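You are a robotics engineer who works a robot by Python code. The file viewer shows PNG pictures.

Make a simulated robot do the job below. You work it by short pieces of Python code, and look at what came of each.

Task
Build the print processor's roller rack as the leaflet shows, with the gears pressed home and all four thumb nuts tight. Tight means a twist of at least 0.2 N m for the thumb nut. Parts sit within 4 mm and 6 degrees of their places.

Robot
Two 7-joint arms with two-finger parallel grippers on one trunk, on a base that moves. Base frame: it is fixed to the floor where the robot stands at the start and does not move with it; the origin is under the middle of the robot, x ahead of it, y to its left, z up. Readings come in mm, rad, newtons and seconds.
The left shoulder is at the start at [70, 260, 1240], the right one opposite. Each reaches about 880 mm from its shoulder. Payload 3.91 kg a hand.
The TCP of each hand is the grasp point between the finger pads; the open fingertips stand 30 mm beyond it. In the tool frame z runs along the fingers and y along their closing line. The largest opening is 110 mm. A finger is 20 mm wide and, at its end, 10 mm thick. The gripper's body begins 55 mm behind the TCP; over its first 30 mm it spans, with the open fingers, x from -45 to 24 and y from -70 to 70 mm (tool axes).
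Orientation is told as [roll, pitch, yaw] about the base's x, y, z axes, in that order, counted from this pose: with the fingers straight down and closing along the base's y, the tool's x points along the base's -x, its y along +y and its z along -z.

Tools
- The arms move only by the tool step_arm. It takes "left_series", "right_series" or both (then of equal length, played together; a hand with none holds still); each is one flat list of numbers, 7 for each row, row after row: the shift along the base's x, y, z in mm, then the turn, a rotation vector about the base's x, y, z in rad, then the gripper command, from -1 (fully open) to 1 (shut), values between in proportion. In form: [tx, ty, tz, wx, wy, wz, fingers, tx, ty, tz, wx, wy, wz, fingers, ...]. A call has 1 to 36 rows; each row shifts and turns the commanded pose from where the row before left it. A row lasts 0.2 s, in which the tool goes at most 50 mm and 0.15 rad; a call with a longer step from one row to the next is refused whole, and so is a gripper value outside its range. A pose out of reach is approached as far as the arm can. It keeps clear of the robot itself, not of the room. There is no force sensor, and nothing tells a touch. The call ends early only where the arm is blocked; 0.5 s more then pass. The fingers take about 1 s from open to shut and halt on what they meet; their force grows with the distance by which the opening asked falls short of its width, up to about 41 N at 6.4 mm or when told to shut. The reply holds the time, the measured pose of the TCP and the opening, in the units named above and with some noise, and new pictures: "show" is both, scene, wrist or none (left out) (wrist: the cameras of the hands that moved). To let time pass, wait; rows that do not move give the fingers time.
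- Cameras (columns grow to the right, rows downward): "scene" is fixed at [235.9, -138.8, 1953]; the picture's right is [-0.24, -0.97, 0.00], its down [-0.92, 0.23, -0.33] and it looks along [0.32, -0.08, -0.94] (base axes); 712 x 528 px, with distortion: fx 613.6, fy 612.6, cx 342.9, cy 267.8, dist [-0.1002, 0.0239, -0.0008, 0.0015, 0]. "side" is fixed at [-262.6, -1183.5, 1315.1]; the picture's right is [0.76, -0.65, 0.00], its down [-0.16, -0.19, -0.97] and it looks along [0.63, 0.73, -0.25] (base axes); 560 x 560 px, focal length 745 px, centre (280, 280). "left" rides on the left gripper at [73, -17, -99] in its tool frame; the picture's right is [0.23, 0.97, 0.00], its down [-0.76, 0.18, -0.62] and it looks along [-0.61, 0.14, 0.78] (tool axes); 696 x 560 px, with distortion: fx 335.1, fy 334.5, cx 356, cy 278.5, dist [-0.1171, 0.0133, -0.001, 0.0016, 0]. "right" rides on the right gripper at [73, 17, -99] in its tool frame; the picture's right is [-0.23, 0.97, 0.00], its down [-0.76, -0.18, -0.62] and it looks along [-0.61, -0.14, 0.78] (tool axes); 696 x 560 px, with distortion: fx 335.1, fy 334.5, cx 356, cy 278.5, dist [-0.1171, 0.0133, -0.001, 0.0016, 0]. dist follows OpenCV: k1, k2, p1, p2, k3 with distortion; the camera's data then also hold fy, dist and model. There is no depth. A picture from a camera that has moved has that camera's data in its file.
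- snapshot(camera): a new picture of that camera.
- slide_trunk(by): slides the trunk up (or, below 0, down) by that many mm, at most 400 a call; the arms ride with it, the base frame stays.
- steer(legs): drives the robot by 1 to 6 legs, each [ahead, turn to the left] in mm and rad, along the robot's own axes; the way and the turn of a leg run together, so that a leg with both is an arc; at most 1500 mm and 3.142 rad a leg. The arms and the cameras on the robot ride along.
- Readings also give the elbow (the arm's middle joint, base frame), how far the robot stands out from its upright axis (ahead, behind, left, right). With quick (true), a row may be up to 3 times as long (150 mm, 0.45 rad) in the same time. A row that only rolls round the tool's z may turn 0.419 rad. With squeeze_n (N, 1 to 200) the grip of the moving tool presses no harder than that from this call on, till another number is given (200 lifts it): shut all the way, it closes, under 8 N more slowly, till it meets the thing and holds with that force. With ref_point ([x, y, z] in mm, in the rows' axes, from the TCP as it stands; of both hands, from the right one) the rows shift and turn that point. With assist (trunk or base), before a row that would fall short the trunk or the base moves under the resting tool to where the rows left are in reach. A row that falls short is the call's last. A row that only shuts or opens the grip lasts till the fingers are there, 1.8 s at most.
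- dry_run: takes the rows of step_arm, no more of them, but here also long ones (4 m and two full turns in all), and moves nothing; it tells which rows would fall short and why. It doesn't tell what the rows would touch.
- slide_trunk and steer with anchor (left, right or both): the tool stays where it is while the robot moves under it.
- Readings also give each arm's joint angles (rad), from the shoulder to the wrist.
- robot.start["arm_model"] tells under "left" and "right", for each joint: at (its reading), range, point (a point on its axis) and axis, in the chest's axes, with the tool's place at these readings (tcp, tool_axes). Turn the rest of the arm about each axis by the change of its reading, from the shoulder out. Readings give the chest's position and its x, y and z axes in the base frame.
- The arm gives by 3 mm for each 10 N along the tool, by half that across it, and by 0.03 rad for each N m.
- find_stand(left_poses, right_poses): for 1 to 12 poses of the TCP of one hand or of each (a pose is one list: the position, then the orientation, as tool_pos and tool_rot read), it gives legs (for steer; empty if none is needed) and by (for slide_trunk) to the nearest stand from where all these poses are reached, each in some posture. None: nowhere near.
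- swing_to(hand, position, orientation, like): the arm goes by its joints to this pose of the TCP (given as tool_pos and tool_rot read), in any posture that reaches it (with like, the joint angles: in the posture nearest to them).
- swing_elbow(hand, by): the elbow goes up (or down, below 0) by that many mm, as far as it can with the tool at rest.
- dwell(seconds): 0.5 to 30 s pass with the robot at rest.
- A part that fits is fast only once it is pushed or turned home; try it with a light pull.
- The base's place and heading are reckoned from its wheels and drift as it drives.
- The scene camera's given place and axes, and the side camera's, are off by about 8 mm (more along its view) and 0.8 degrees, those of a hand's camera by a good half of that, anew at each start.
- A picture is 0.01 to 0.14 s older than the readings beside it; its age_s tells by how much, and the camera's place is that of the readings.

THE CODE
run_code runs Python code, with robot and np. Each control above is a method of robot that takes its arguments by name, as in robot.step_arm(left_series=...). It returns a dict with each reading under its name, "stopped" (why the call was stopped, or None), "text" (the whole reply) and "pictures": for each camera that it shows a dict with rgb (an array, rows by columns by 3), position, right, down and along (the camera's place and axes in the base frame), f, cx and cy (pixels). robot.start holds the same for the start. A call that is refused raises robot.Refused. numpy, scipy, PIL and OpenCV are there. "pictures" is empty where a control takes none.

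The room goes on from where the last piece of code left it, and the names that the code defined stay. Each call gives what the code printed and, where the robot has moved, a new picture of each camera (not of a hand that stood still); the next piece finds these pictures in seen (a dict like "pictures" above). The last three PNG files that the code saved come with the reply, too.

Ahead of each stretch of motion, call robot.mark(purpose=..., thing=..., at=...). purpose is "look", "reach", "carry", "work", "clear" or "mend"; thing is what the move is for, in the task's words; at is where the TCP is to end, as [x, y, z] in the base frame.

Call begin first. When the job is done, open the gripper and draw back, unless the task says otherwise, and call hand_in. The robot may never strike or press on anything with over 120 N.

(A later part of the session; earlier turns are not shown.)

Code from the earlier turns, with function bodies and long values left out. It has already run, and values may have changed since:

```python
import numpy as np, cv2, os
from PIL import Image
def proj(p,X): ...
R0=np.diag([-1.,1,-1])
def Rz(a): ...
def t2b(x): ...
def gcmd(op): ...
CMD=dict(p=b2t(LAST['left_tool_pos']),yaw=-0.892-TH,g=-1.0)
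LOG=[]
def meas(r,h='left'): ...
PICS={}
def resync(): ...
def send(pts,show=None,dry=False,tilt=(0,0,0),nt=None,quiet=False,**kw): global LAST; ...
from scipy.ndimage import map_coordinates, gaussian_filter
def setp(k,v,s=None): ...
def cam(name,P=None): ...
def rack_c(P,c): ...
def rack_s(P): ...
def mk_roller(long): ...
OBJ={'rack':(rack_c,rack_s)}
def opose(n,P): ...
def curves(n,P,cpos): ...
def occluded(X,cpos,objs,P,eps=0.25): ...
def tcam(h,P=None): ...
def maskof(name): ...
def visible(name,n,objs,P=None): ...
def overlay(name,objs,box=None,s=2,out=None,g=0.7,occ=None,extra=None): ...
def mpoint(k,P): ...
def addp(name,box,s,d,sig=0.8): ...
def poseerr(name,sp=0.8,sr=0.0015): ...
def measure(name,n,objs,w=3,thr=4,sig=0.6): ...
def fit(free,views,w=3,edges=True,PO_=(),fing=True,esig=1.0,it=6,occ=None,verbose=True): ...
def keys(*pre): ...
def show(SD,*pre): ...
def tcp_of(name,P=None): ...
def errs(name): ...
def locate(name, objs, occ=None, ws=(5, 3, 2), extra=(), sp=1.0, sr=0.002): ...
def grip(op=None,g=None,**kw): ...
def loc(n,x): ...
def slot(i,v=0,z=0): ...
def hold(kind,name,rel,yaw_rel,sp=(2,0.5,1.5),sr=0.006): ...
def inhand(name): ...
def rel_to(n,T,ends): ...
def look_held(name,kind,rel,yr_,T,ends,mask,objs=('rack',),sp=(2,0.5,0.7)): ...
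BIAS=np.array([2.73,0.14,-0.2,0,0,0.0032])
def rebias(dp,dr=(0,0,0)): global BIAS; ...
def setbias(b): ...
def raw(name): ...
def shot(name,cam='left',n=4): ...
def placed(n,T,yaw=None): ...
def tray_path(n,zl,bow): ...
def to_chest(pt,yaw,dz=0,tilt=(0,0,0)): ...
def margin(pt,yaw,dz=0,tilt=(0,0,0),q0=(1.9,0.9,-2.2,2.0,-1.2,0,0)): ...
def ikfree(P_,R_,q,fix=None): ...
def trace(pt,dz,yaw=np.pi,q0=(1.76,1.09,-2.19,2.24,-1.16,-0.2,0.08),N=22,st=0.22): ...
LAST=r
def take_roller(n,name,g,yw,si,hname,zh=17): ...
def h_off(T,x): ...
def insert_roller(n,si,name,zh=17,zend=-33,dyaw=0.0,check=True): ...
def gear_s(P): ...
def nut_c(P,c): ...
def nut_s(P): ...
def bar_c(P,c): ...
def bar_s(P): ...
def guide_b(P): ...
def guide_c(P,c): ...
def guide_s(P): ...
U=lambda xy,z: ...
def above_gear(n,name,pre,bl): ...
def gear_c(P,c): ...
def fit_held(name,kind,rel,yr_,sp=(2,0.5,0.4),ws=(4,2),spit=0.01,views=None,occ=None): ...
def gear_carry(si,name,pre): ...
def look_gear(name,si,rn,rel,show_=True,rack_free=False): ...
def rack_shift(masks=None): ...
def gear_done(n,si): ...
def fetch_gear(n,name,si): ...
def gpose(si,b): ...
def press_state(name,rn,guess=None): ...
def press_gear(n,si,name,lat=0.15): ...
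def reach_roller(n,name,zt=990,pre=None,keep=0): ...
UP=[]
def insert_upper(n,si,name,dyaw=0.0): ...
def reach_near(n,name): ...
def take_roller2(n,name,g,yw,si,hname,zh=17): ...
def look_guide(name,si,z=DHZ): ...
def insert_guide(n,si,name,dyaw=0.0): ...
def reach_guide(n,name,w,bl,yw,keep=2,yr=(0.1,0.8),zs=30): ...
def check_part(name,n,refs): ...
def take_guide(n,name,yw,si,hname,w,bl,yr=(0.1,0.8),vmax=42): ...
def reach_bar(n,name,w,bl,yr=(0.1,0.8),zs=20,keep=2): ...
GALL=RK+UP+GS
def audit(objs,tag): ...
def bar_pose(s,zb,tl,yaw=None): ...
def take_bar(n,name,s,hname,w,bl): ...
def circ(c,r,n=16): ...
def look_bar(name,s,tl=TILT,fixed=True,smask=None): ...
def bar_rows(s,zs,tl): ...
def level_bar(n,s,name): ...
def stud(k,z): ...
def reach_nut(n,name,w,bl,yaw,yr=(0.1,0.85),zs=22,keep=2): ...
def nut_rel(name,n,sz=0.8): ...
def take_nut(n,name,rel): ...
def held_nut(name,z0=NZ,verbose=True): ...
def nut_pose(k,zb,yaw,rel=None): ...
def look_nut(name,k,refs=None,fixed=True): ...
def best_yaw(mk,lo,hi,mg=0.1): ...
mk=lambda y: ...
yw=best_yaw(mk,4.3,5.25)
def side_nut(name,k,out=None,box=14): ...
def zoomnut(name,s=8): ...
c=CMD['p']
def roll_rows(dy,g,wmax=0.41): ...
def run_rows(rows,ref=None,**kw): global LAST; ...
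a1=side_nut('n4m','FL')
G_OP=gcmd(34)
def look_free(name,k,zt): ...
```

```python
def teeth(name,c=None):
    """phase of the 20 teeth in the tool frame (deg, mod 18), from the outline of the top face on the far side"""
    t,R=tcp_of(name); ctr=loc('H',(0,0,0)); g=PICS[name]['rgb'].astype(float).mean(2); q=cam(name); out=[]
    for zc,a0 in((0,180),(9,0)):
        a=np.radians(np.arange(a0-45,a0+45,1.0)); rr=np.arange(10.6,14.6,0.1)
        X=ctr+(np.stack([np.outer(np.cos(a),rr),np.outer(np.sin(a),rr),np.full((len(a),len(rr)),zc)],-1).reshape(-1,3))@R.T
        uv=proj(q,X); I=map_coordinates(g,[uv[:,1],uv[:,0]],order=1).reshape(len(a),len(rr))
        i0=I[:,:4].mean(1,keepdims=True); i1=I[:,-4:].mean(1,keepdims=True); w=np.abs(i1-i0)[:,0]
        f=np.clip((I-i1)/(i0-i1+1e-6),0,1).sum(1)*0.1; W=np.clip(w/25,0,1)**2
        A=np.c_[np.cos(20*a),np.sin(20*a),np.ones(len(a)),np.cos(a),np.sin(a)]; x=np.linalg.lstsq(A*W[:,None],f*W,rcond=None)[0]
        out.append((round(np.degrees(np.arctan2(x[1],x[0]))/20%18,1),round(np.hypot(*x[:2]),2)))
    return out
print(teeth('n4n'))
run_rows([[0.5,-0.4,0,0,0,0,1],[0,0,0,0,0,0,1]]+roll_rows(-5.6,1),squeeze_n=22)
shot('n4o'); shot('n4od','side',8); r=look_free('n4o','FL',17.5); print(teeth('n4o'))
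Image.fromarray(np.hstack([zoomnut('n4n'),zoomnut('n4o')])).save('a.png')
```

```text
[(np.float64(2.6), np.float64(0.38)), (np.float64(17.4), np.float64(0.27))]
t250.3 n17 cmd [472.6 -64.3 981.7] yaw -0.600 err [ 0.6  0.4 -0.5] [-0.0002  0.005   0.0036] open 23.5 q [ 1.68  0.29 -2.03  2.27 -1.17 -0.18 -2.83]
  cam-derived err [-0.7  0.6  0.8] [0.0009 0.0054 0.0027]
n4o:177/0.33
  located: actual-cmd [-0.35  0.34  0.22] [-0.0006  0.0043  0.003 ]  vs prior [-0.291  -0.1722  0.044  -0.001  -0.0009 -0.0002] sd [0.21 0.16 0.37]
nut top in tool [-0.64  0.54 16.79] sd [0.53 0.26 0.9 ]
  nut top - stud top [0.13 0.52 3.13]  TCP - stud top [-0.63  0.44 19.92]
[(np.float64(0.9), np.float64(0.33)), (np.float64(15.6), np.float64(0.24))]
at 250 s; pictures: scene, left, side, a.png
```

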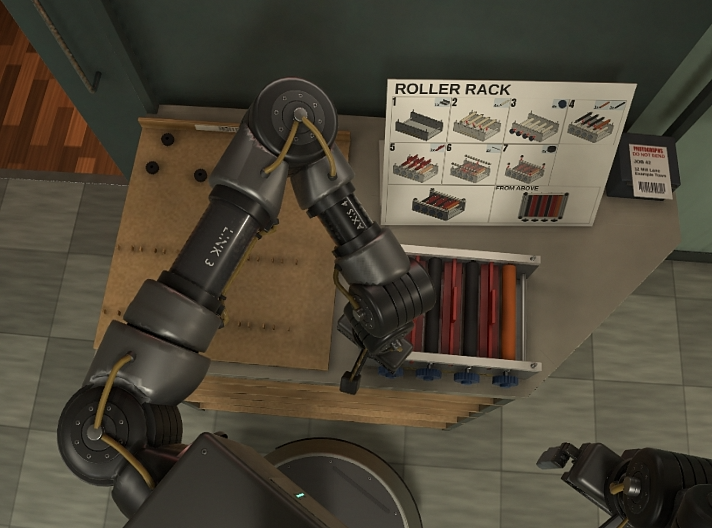

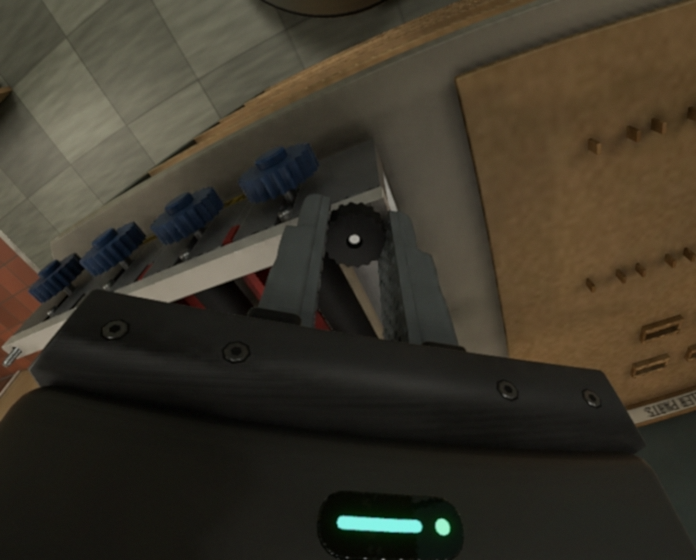

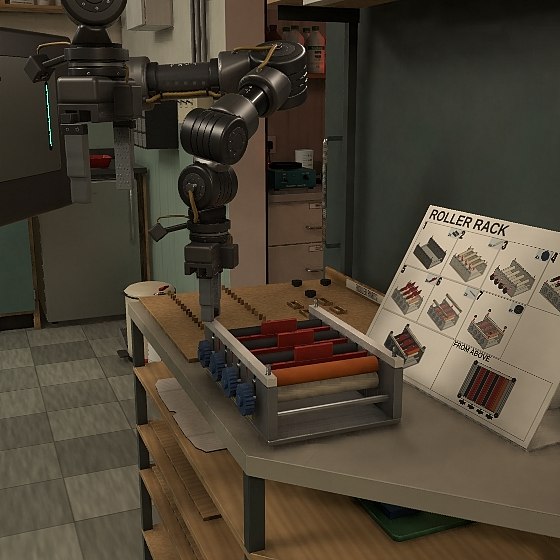

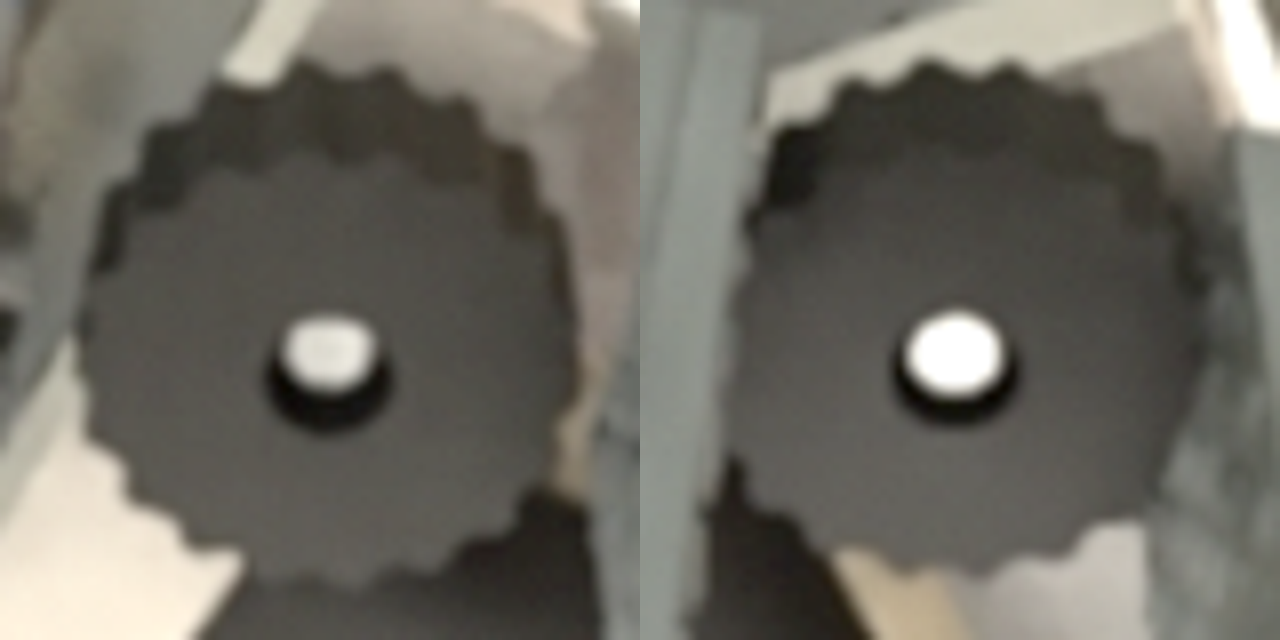

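```python
def tipgap(name):
    """dark gap (px) between the stud's tip and the hole's near rim; shrinks as the nut goes down"""
    g=PICS[name]['rgb'].astype(float).mean(2); sub=gaussian_filter(g[225:255,340:370],1.2); j,i=np.unravel_index(sub.argmax(),sub.shape)
    m=np.clip(sub-0.6*sub.max(),0,None); cu=(m.sum(0)*np.arange(30)).sum()/m.sum()+340; cv=(m.sum(1)*np.arange(30)).sum()/m.sum()+225
    s=np.arange(-10,14,0.1); pr=np.mean([map_coordinates(g,[cv+s,cu+dx+0*s],order=3) for dx in(-1,0,1)],0); pr=np.clip(pr,0,None)
    lin=(pr/255)**2.2; k0=100; hi=np.median(lin[k0-10:k0+10]); k1=k0+np.argmax(lin[k0:]<hi/2); kmin=k1+np.argmin(lin[k1:k1+60]); top=np.median(lin[kmin+35:kmin+55])
    k2=kmin+np.argmax(lin[kmin:]>top/2); return round(s[k2]-s[k1],2)
print([(n,tipgap(n)) for n in('n4k','n4l','n4m','n4n','n4o')])
run_rows([[0,0,0,0,0,0,G_OP]]+roll_rows(5.6,G_OP))
shot('n4p'); r=look_free('n4p','FL',17.5); print(teeth('n4p'),tipgap('n4p'))
run_rows([[0,0,0,0,0,0,1]]+roll_rows(-5.6,1),squeeze_n=22)
shot('n4q'); shot('n4qd','side',8); r=look_free('n4q','FL',17.5); print(teeth('n4q'),tipgap('n4q'))
Image.fromarray(np.hstack([zoomnut('n4p'),zoomnut('n4q')])).save('a.png')
```

```text
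[('n4k', np.float64(6.5)), ('n4l', np.float64(6.6)), ('n4m', np.float64(6.7)), ('n4n', np.float64(6.9)), ('n4o', np.float64(5.9))]
t254.4 n16 cmd [472.6 -64.3 981.7] yaw 5.000 err [ 2.6 -0.8  1.1] [-0.0025  0.0013  0.0048] open 34.3 q [ 1.65  0.3  -1.97  2.28 -1.23 -0.18  2.77]
  cam-derived err [0.2 1.4 2.5] [-0.0019  0.0001  0.0057]
n4p:117/0.21
  located: actual-cmd [0.48 0.57 1.48] [-0.0021  0.0008  0.0056]  vs prior [-0.8873  0.2487 -0.3522  0.0001  0.0001  0.0003] sd [0.17 0.22 0.37]
nut top in tool [-0.29 -0.4  16.69] sd [0.2  0.34 0.66]
  nut top - stud top [-0.1   0.25  4.49]  TCP - stud top [ 0.21  0.68 21.18]
[(np.float64(2.8), np.float64(0.27)), (np.float64(0.2), np.float64(0.34))] 5.9
t258.7 n16 cmd [472.6 -64.3 981.7] yaw -0.600 err [ 1.5 -0.6 -0.3] [-0.0008  0.0006  0.0026] open 23.4 q [ 1.7   0.29 -2.03  2.29 -1.17 -0.18 -2.82]
  cam-derived err [-1.1 -0.   2.4] [-0.0011  0.0009  0.0027]
n4q:180/0.37
  located: actual-cmd [ 0.18 -0.25 -0.  ] [-0.0013 -0.0006  0.0036]  vs prior [-0.0261  0.0604 -1.0595 -0.0003 -0.0013  0.001 ] sd [0.22 0.15 0.37]
nut top in tool [-0.18  0.27 17.3 ] sd [0.54 0.33 0.94]
  nut top - stud top [ 0.21 -0.05  2.4 ]  TCP - stud top [-0.1  -0.15 19.7 ]
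[(np.float64(14.2), np.float64(0.3)), (np.float64(13.7), np.float64(0.39))] 4.9
at 259 s; pictures: scene, side, a.png
```

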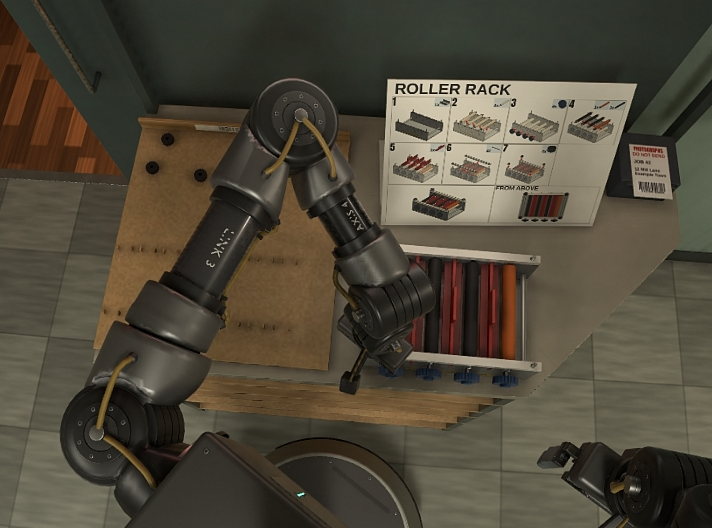

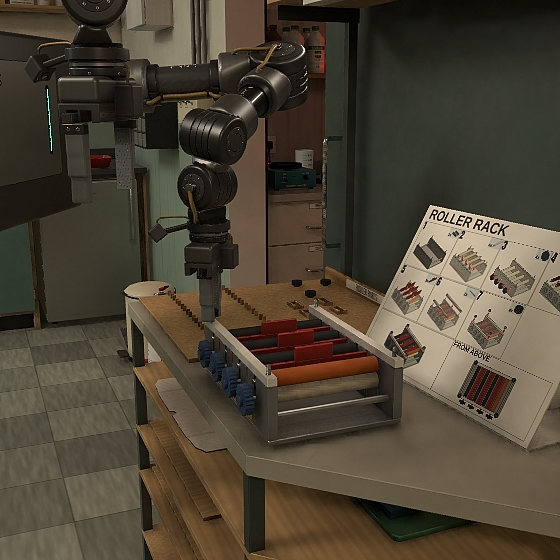

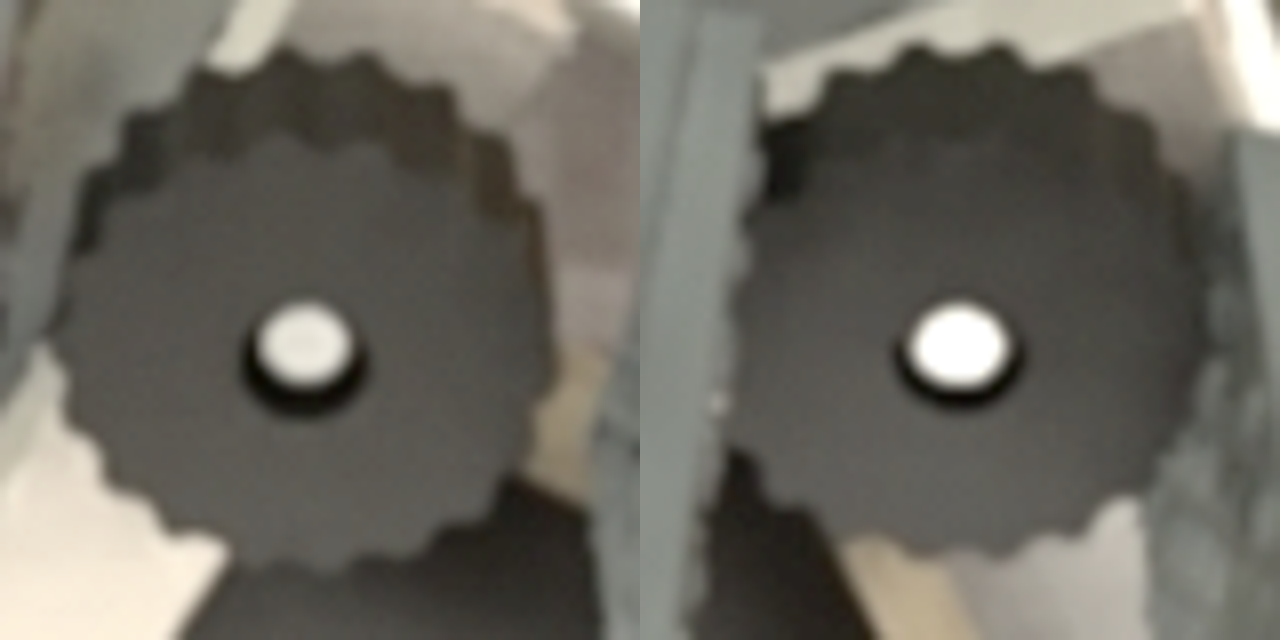

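```python
run_rows([[0,0,0,0,0,0,G_OP]]+roll_rows(5.6,G_OP))
shot('n4r'); shot('n4rd','side',16); r=look_free('n4r','FL',17.5); print(teeth('n4r'),tipgap('n4r'))
u=proj(cam('n4rd'),stud('FL',20))[0].astype(int)
a=overlay('n4rd',[],(u[0]-14,u[1]-14,u[0]+14,u[1]+12),24,extra=np.vstack([circ(stud('FL',13.3),6,12),circ(stud('FL',26),12.6,24)]))
b=overlay('n4rd',[],(u[0]-14,u[1]-14,u[0]+14,u[1]+12),24)
Image.fromarray(np.hstack([a,b,zoomnut('n4r')[:624]])).save('a.png')
```

```text
t262.6 n16 cmd [472.6 -64.3 981.7] yaw 5.000 err [ 0.1 -0.8  1. ] [ 0.0025 -0.0013  0.0058] open 34.2 q [ 1.65  0.29 -1.99  2.28 -1.22 -0.19  2.78]
  cam-derived err [-0.8  0.4  3.1] [ 0.0009 -0.0007  0.0064]
n4r:133/0.30
  located: actual-cmd [-0.65 -0.34  2.5 ] [ 0.002  -0.0018  0.0066]  vs prior [-0.2591 -0.1132  0.4439  0.0003 -0.0008  0.0005] sd [0.17 0.22 0.36]
nut top in tool [ 0.49  0.93 17.77] sd [0.21 0.35 0.69]
  nut top - stud top [-0.15  0.55  4.43]  TCP - stud top [-0.93 -0.23 22.2 ]
[(np.float64(0.1), np.float64(0.25)), (np.float64(14.7), np.float64(0.44))] 4.6
at 263 s; pictures: scene, left, side, a.png
```

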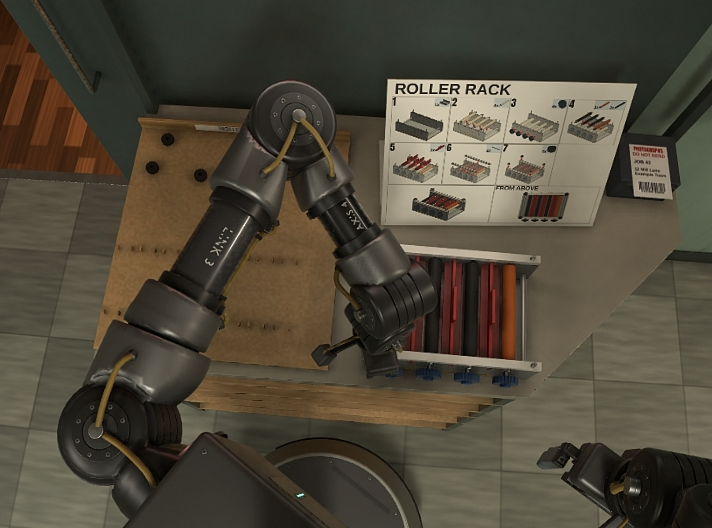

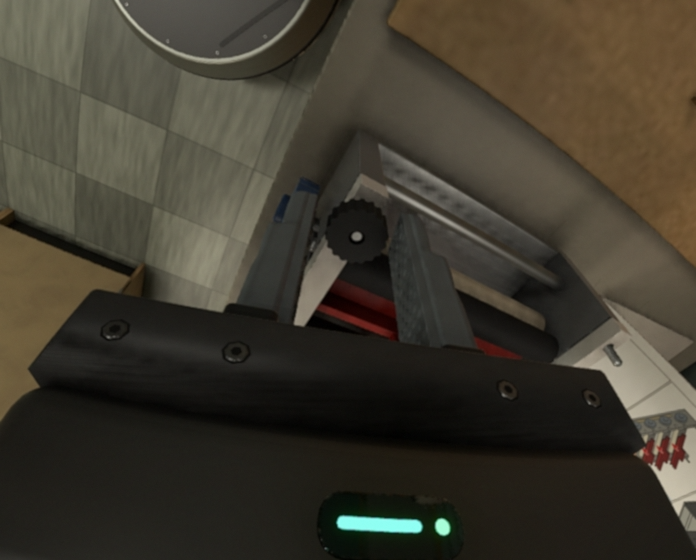

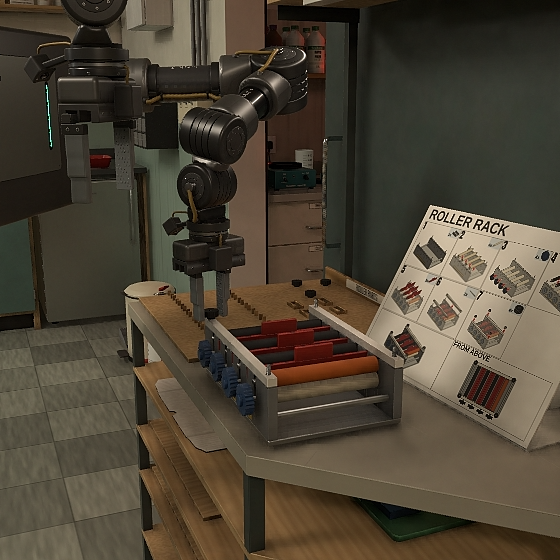

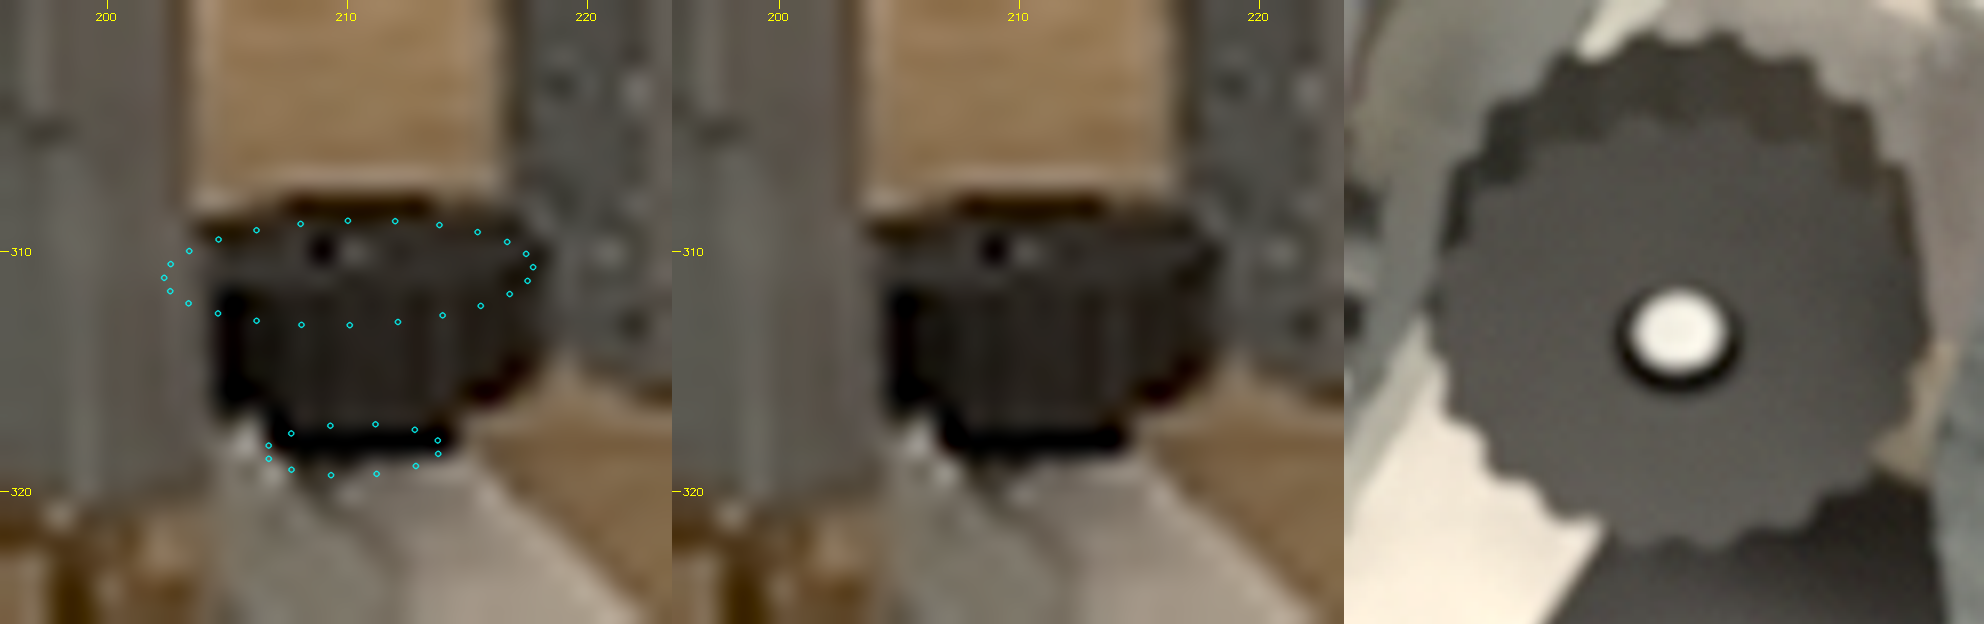

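```python
run_rows([[0.4,0.2,-0.8,0,0,0,1],[0,0,0,0,0,0,1]]+roll_rows(-2.8,1),squeeze_n=22)
shot('n4s'); r=look_free('n4s','FL',17.5); print(teeth('n4s'),tipgap('n4s'))
Image.fromarray(np.hstack([zoomnut('n4r'),zoomnut('n4s')])).save('a.png')
```

```text
t265.6 n10 cmd [473.  -64.1 980.9] yaw 2.200 err [0.8 0.2 0.9] [0.     0.     0.0036] open 23.4 q [ 1.65  0.3  -2.    2.27 -1.2  -0.2  -0.04]
  cam-derived err [0.2 0.6 2.6] [0.0001 0.0022 0.0037]
n4s:147/0.48
  located: actual-cmd [ 0.91 -1.36  1.63] [-0.0005  0.0011  0.0021]  vs prior [ 0.3978 -1.7495 -0.1037 -0.0006 -0.     -0.0015] sd [0.19 0.12 0.4 ]
nut top in tool [-0.59  0.67 17.91] sd [0.44 0.38 0.9 ]
  nut top - stud top [ 0.13 -0.99  2.63]  TCP - stud top [ 1.04 -1.06 20.53]
[(np.float64(12.2), np.float64(0.29)), (np.float64(8.5), np.float64(0.33))] 4.1
at 266 s; pictures: scene, left, side, a.png
```

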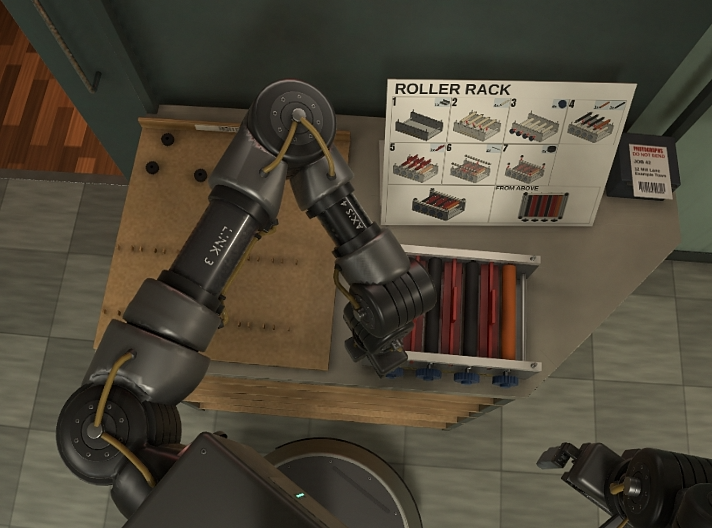

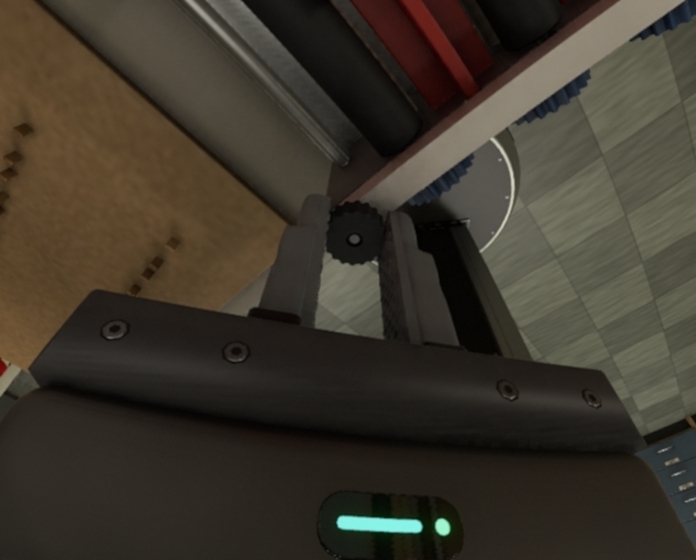

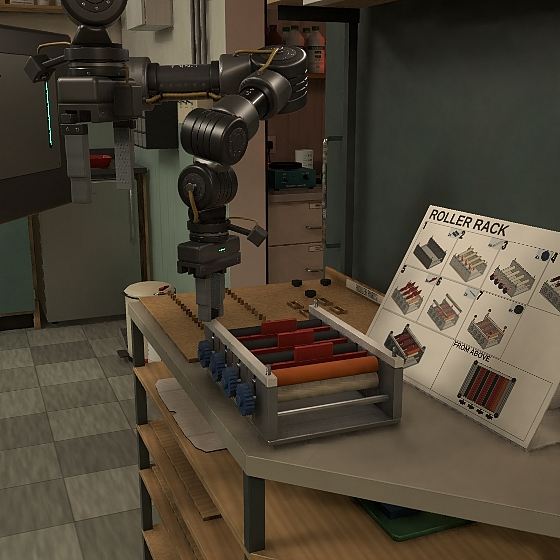

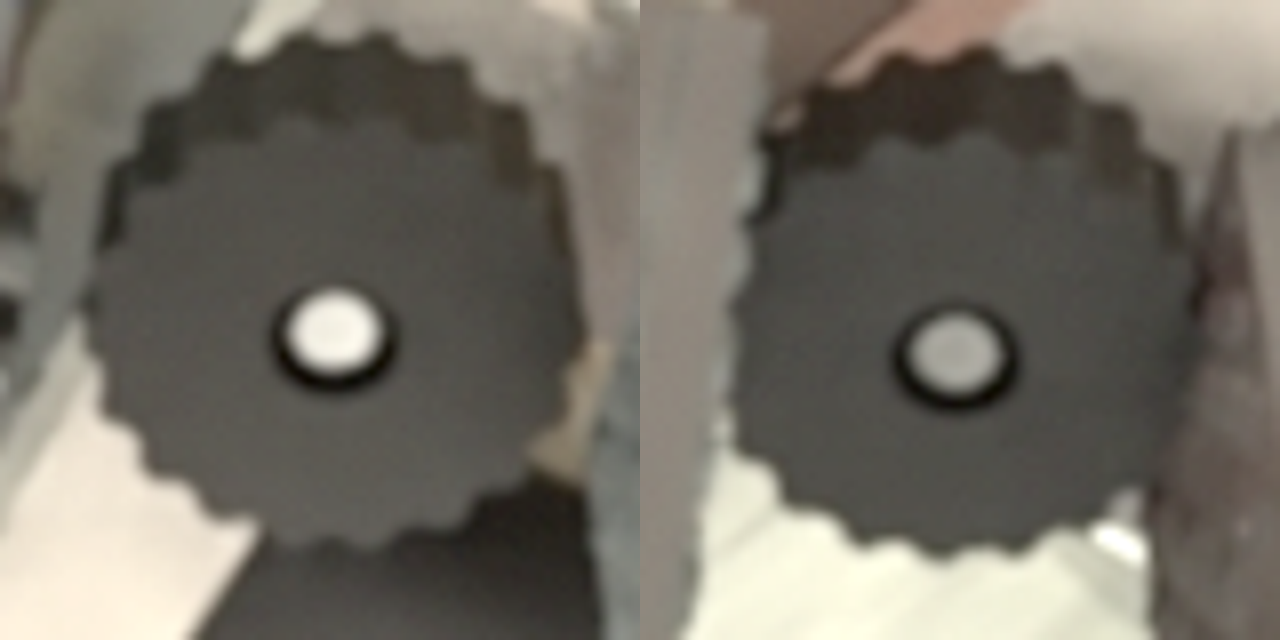

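```python
run_rows(roll_rows(-2.8,1),squeeze_n=22)
shot('n4t'); r=look_free('n4t','FL',17.5); print(teeth('n4t'),tipgap('n4t'))
Image.fromarray(np.hstack([zoomnut('n4s'),zoomnut('n4t')])).save('a.png')
```

```text
t267.6 n8 cmd [473.  -64.1 980.9] yaw -0.600 err [0.5 0.5 0.5] [0.     0.     0.0026] open 23.4 q [ 1.68  0.29 -2.02  2.28 -1.18 -0.18 -2.83]
  cam-derived err [-0.9  0.4  2. ] [-0.0001 -0.0002  0.0008]
n4t:173/0.38
  located: actual-cmd [-0.8   0.01  0.39] [-0.0004 -0.0011  0.0021]  vs prior [-0.6134 -0.4042 -0.89   -0.0003 -0.001   0.0004] sd [0.21 0.16 0.37]
nut top in tool [-0.24  0.74 17.6 ] sd [0.54 0.28 0.93]
  nut top - stud top [-0.03  0.79  1.69]  TCP - stud top [-0.67  0.32 19.29]
[(np.float64(11.6), np.float64(0.25)), (np.float64(7.7), np.float64(0.2))] 3.6
at 268 s; pictures: scene, left, side, a.png
```

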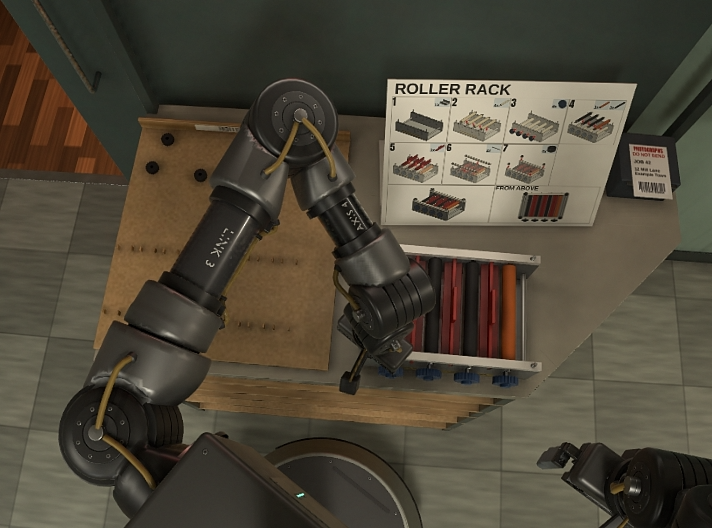

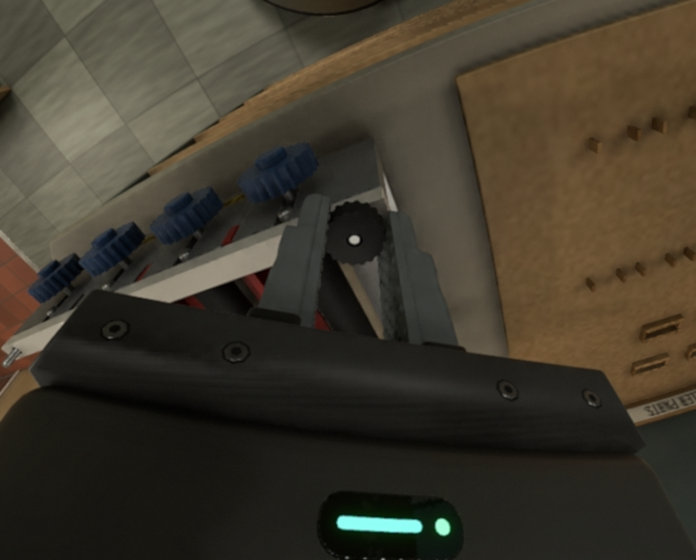

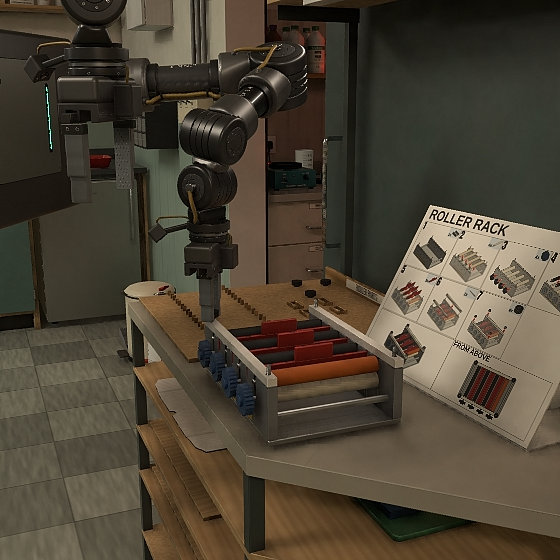

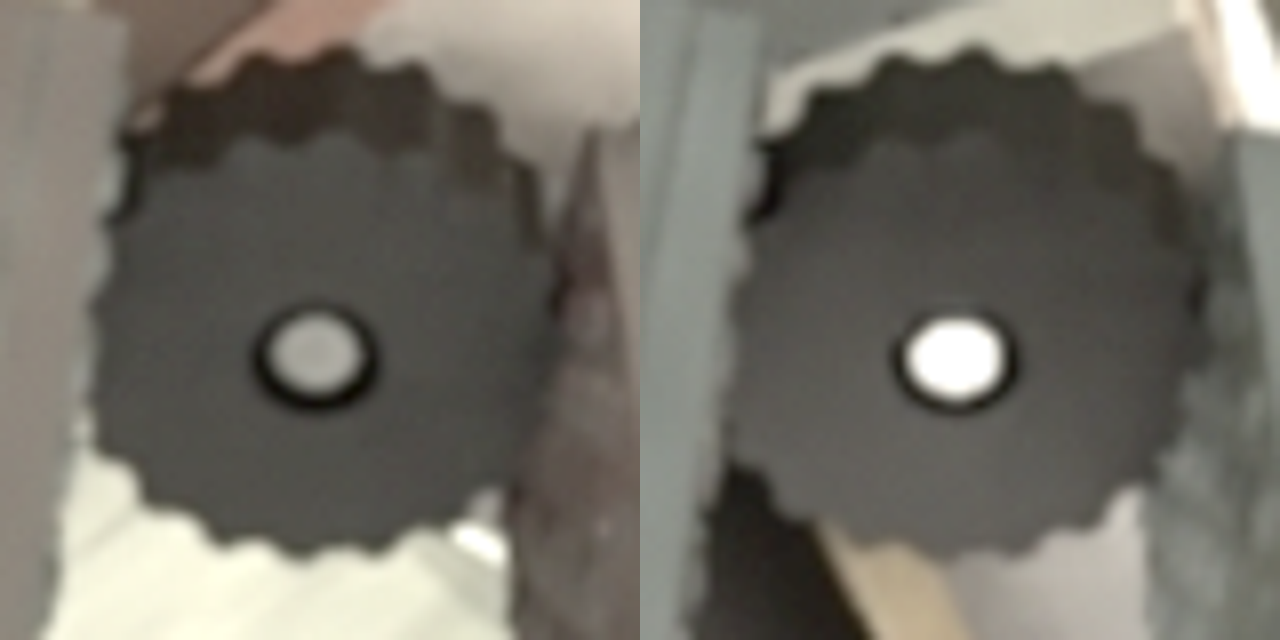

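```python
run_rows([[0,0,0,0,0,0,G_OP]]+roll_rows(5.6,G_OP))
shot('n4u'); r=look_free('n4u','FL',18); print(teeth('n4u'),tipgap('n4u'))
run_rows([[0,0,0,0,0,0,1]]+roll_rows(-2.0,1),squeeze_n=22)
shot('n4v'); r=look_free('n4v','FL',18); print(teeth('n4v'),tipgap('n4v'))
Image.fromarray(np.hstack([zoomnut('n4u'),zoomnut('n4v')])).save('a.png')
```

```text
t271.7 n16 cmd [473.  -64.1 980.9] yaw 5.000 err [ 0.7 -0.   0.8] [-0.0025  0.0013  0.0058] open 34.5 q [ 1.66  0.3  -1.97  2.28 -1.23 -0.18  2.78]
  cam-derived err [-0.2  0.8  1.7] [-0.0015  0.0007  0.0063]
n4u:129/0.30
  located: actual-cmd [-0.38 -0.24  1.64] [-0.0019  0.0002  0.0062]  vs prior [-0.6194 -0.6221  0.3884  0.0001 -0.0008  0.0001] sd [0.17 0.21 0.35]
nut top in tool [ 0.13  0.32 18.  ] sd [0.2  0.34 0.67]
  nut top - stud top [0.01 0.25 2.54]  TCP - stud top [-0.25  0.06 20.54]
[(np.float64(12.6), np.float64(0.34)), (np.float64(11.6), np.float64(0.36))] 3.6
t274.2 n7 cmd [473.  -64.1 980.9] yaw 3.000 err [-0.5 -1.6  1.7] [ 0.004  -0.0006 -0.0004] open 23.2 q [ 1.66  0.3  -1.98  2.28 -1.22 -0.18  0.77]
  cam-derived err [ 0.2 -0.2  3.3] [0.0033 0.0022 0.0005]
n4v:282/0.47
  located: actual-cmd [ 0.27 -0.47  2.09] [ 0.0027  0.0011 -0.001 ]  vs prior [ 0.4203  0.4317 -0.4029 -0.001   0.0003 -0.001 ] sd [0.18 0.12 0.24]
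nut top in tool [ 0.26  0.47 19.1 ] sd [0.54 0.3  0.92]
  nut top - stud top [ 0.57 -0.61  1.89]  TCP - stud top [ 0.39 -0.16 20.99]
[(np.float64(6.0), np.float64(0.37)), (np.float64(4.0), np.float64(0.37))] 3.4
at 274 s; pictures: scene, left, side, a.png
```

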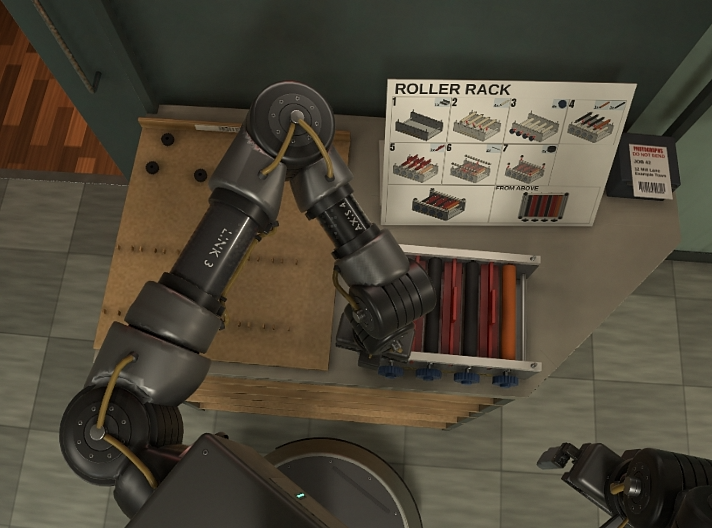

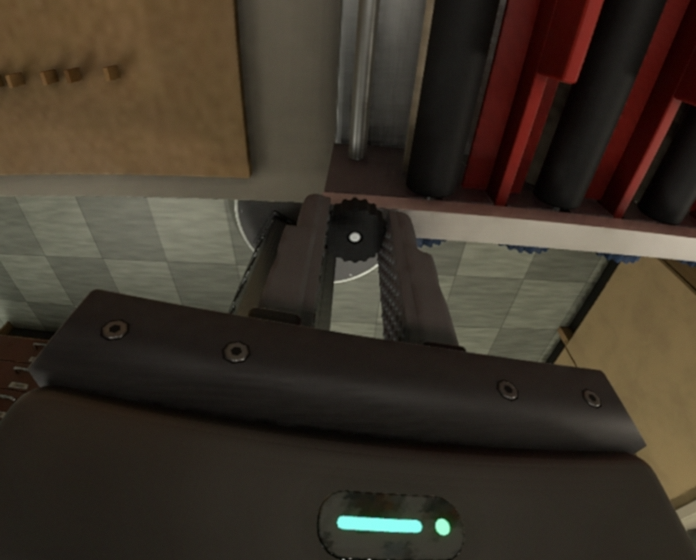

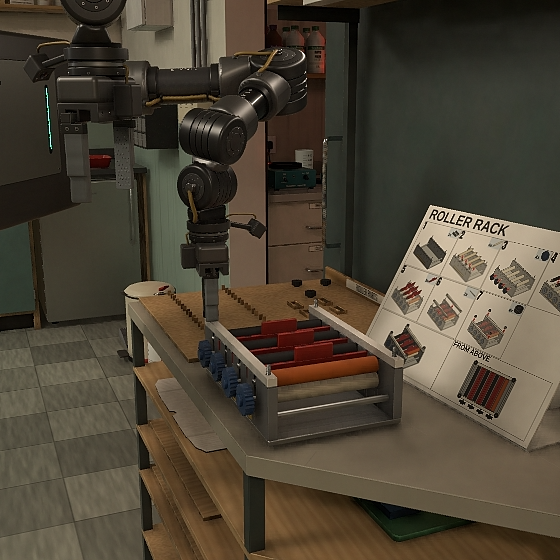

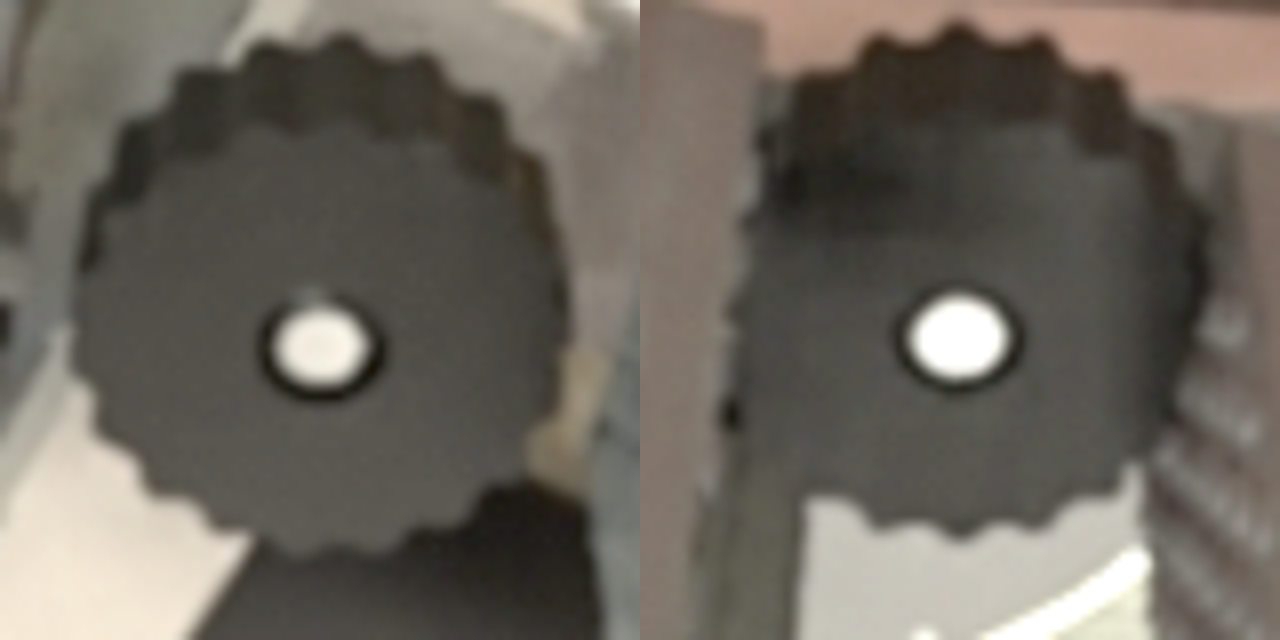

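```python
run_rows(roll_rows(-1.728,1),squeeze_n=22)
shot('n4w'); r=look_free('n4w','FL',18); print(teeth('n4w'),tipgap('n4w'))
Image.fromarray(np.hstack([zoomnut('n4v'),zoomnut('n4w')])).save('a.png')
```

```text
t275.8 n6 cmd [473.  -64.1 980.9] yaw 1.272 err [ 1.3 -0.1  0.8] [ 0.0013 -0.0025  0.0036] open 23.2 q [ 1.67  0.3  -1.99  2.28 -1.21 -0.18 -0.95]
  cam-derived err [ 0.6 -0.2  1.7] [ 0.0021 -0.0041  0.0034]
n4w:294/0.54
  located: actual-cmd [ 0.13 -1.05  1.19] [-0.0003 -0.0033  0.0056]  vs prior [-0.8017 -0.9158 -0.0708 -0.002  -0.      0.0021] sd [0.09 0.1  0.3 ]
nut top in tool [ 0.23  0.01 19.16] sd [0.28 0.55 0.93]
  nut top - stud top [ 0.24 -0.97  0.93]  TCP - stud top [ 0.25 -0.75 20.09]
[(np.float64(3.8), np.float64(0.38)), (np.float64(5.7), np.float64(0.33))] 3.7
at 276 s; pictures: scene, left, side, a.png
```

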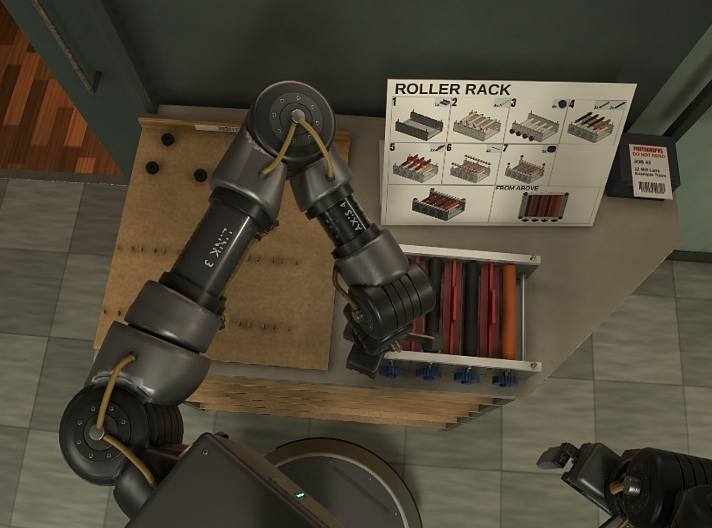

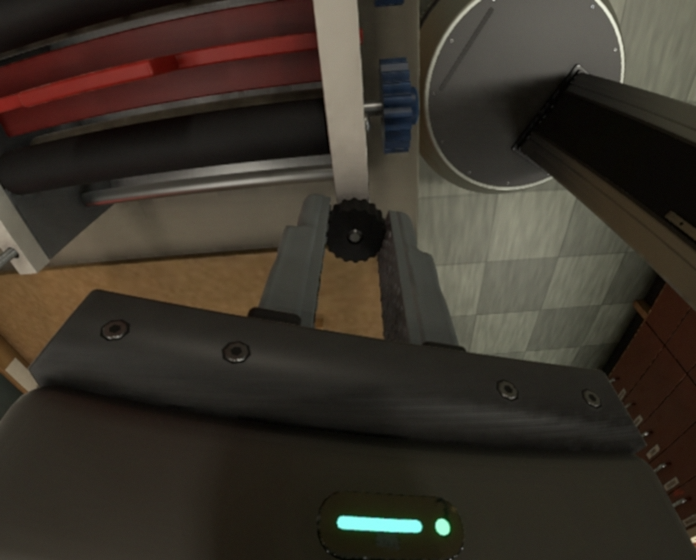

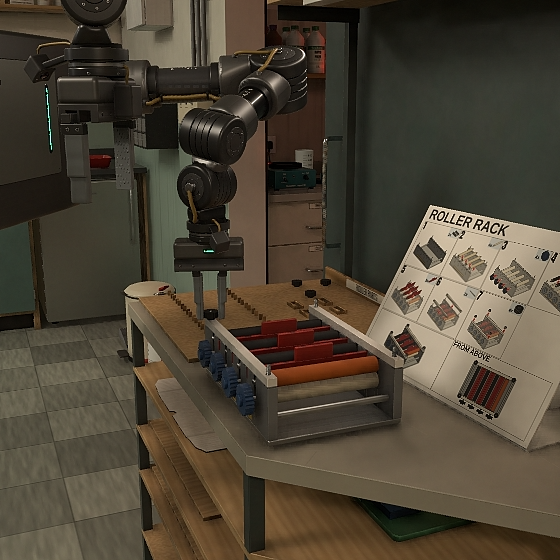

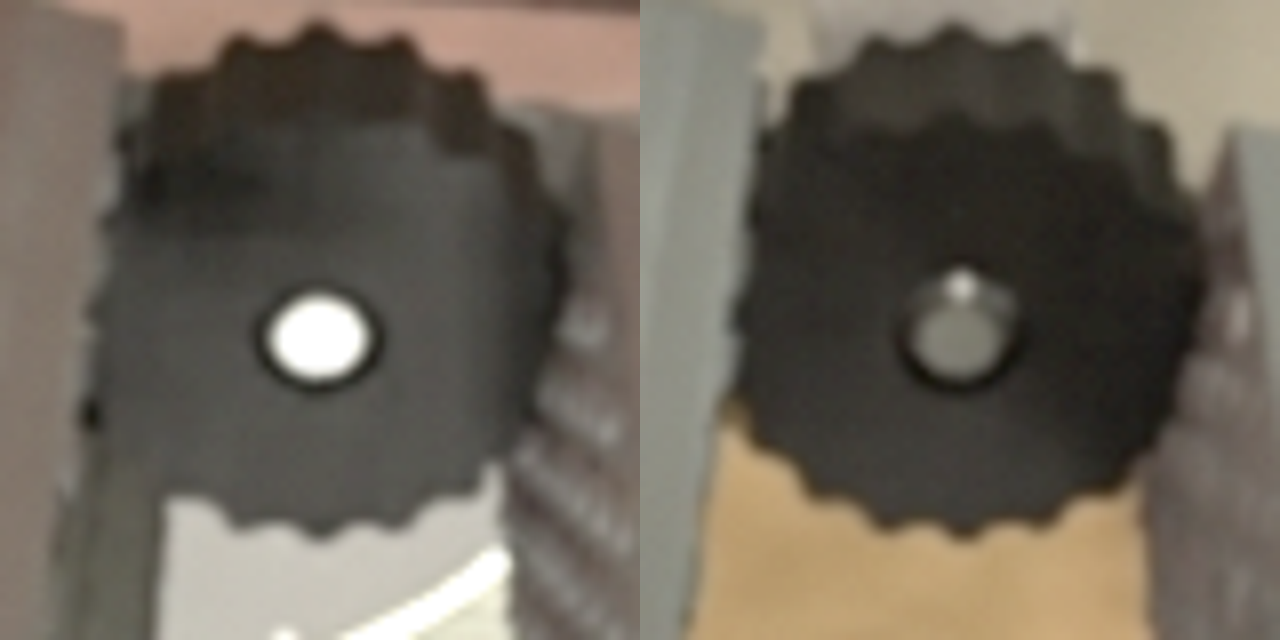

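```python
run_rows(roll_rows(-1.728,1),squeeze_n=22)
shot('n4x'); shot('n4xd','side',12); r=look_free('n4x','FL',19); print(teeth('n4x'),tipgap('n4x'))
Image.fromarray(np.hstack([zoomnut('n4w'),zoomnut('n4x')])).save('a.png')
```

```text
t277.6 n6 cmd [473.  -64.1 980.9] yaw -0.456 err [ 1.9 -0.4  1.9] [-0.0009 -0.0018  0.0086] open 24.1 q [ 1.68  0.29 -2.01  2.28 -1.19 -0.18 -2.67]
  cam-derived err [ 0.7 -0.4  2.9] [-0.0009 -0.0029  0.0093]
n4x:237/0.29
  located: actual-cmd [-0.3  -0.55  1.24] [-0.0002 -0.0031  0.0087]  vs prior [-1.6121 -0.1409 -1.1924  0.0007 -0.0008 -0.0003] sd [0.19 0.17 0.31]
nut top in tool [ 0.09  0.77 19.56] sd [0.53 0.26 0.9 ]
  nut top - stud top [0.13 0.49 0.58]  TCP - stud top [-0.18 -0.24 20.14]
[(np.float64(15.7), np.float64(0.36)), (np.float64(11.0), np.float64(0.28))] 2.9
at 278 s; pictures: scene, left, side, a.png
```

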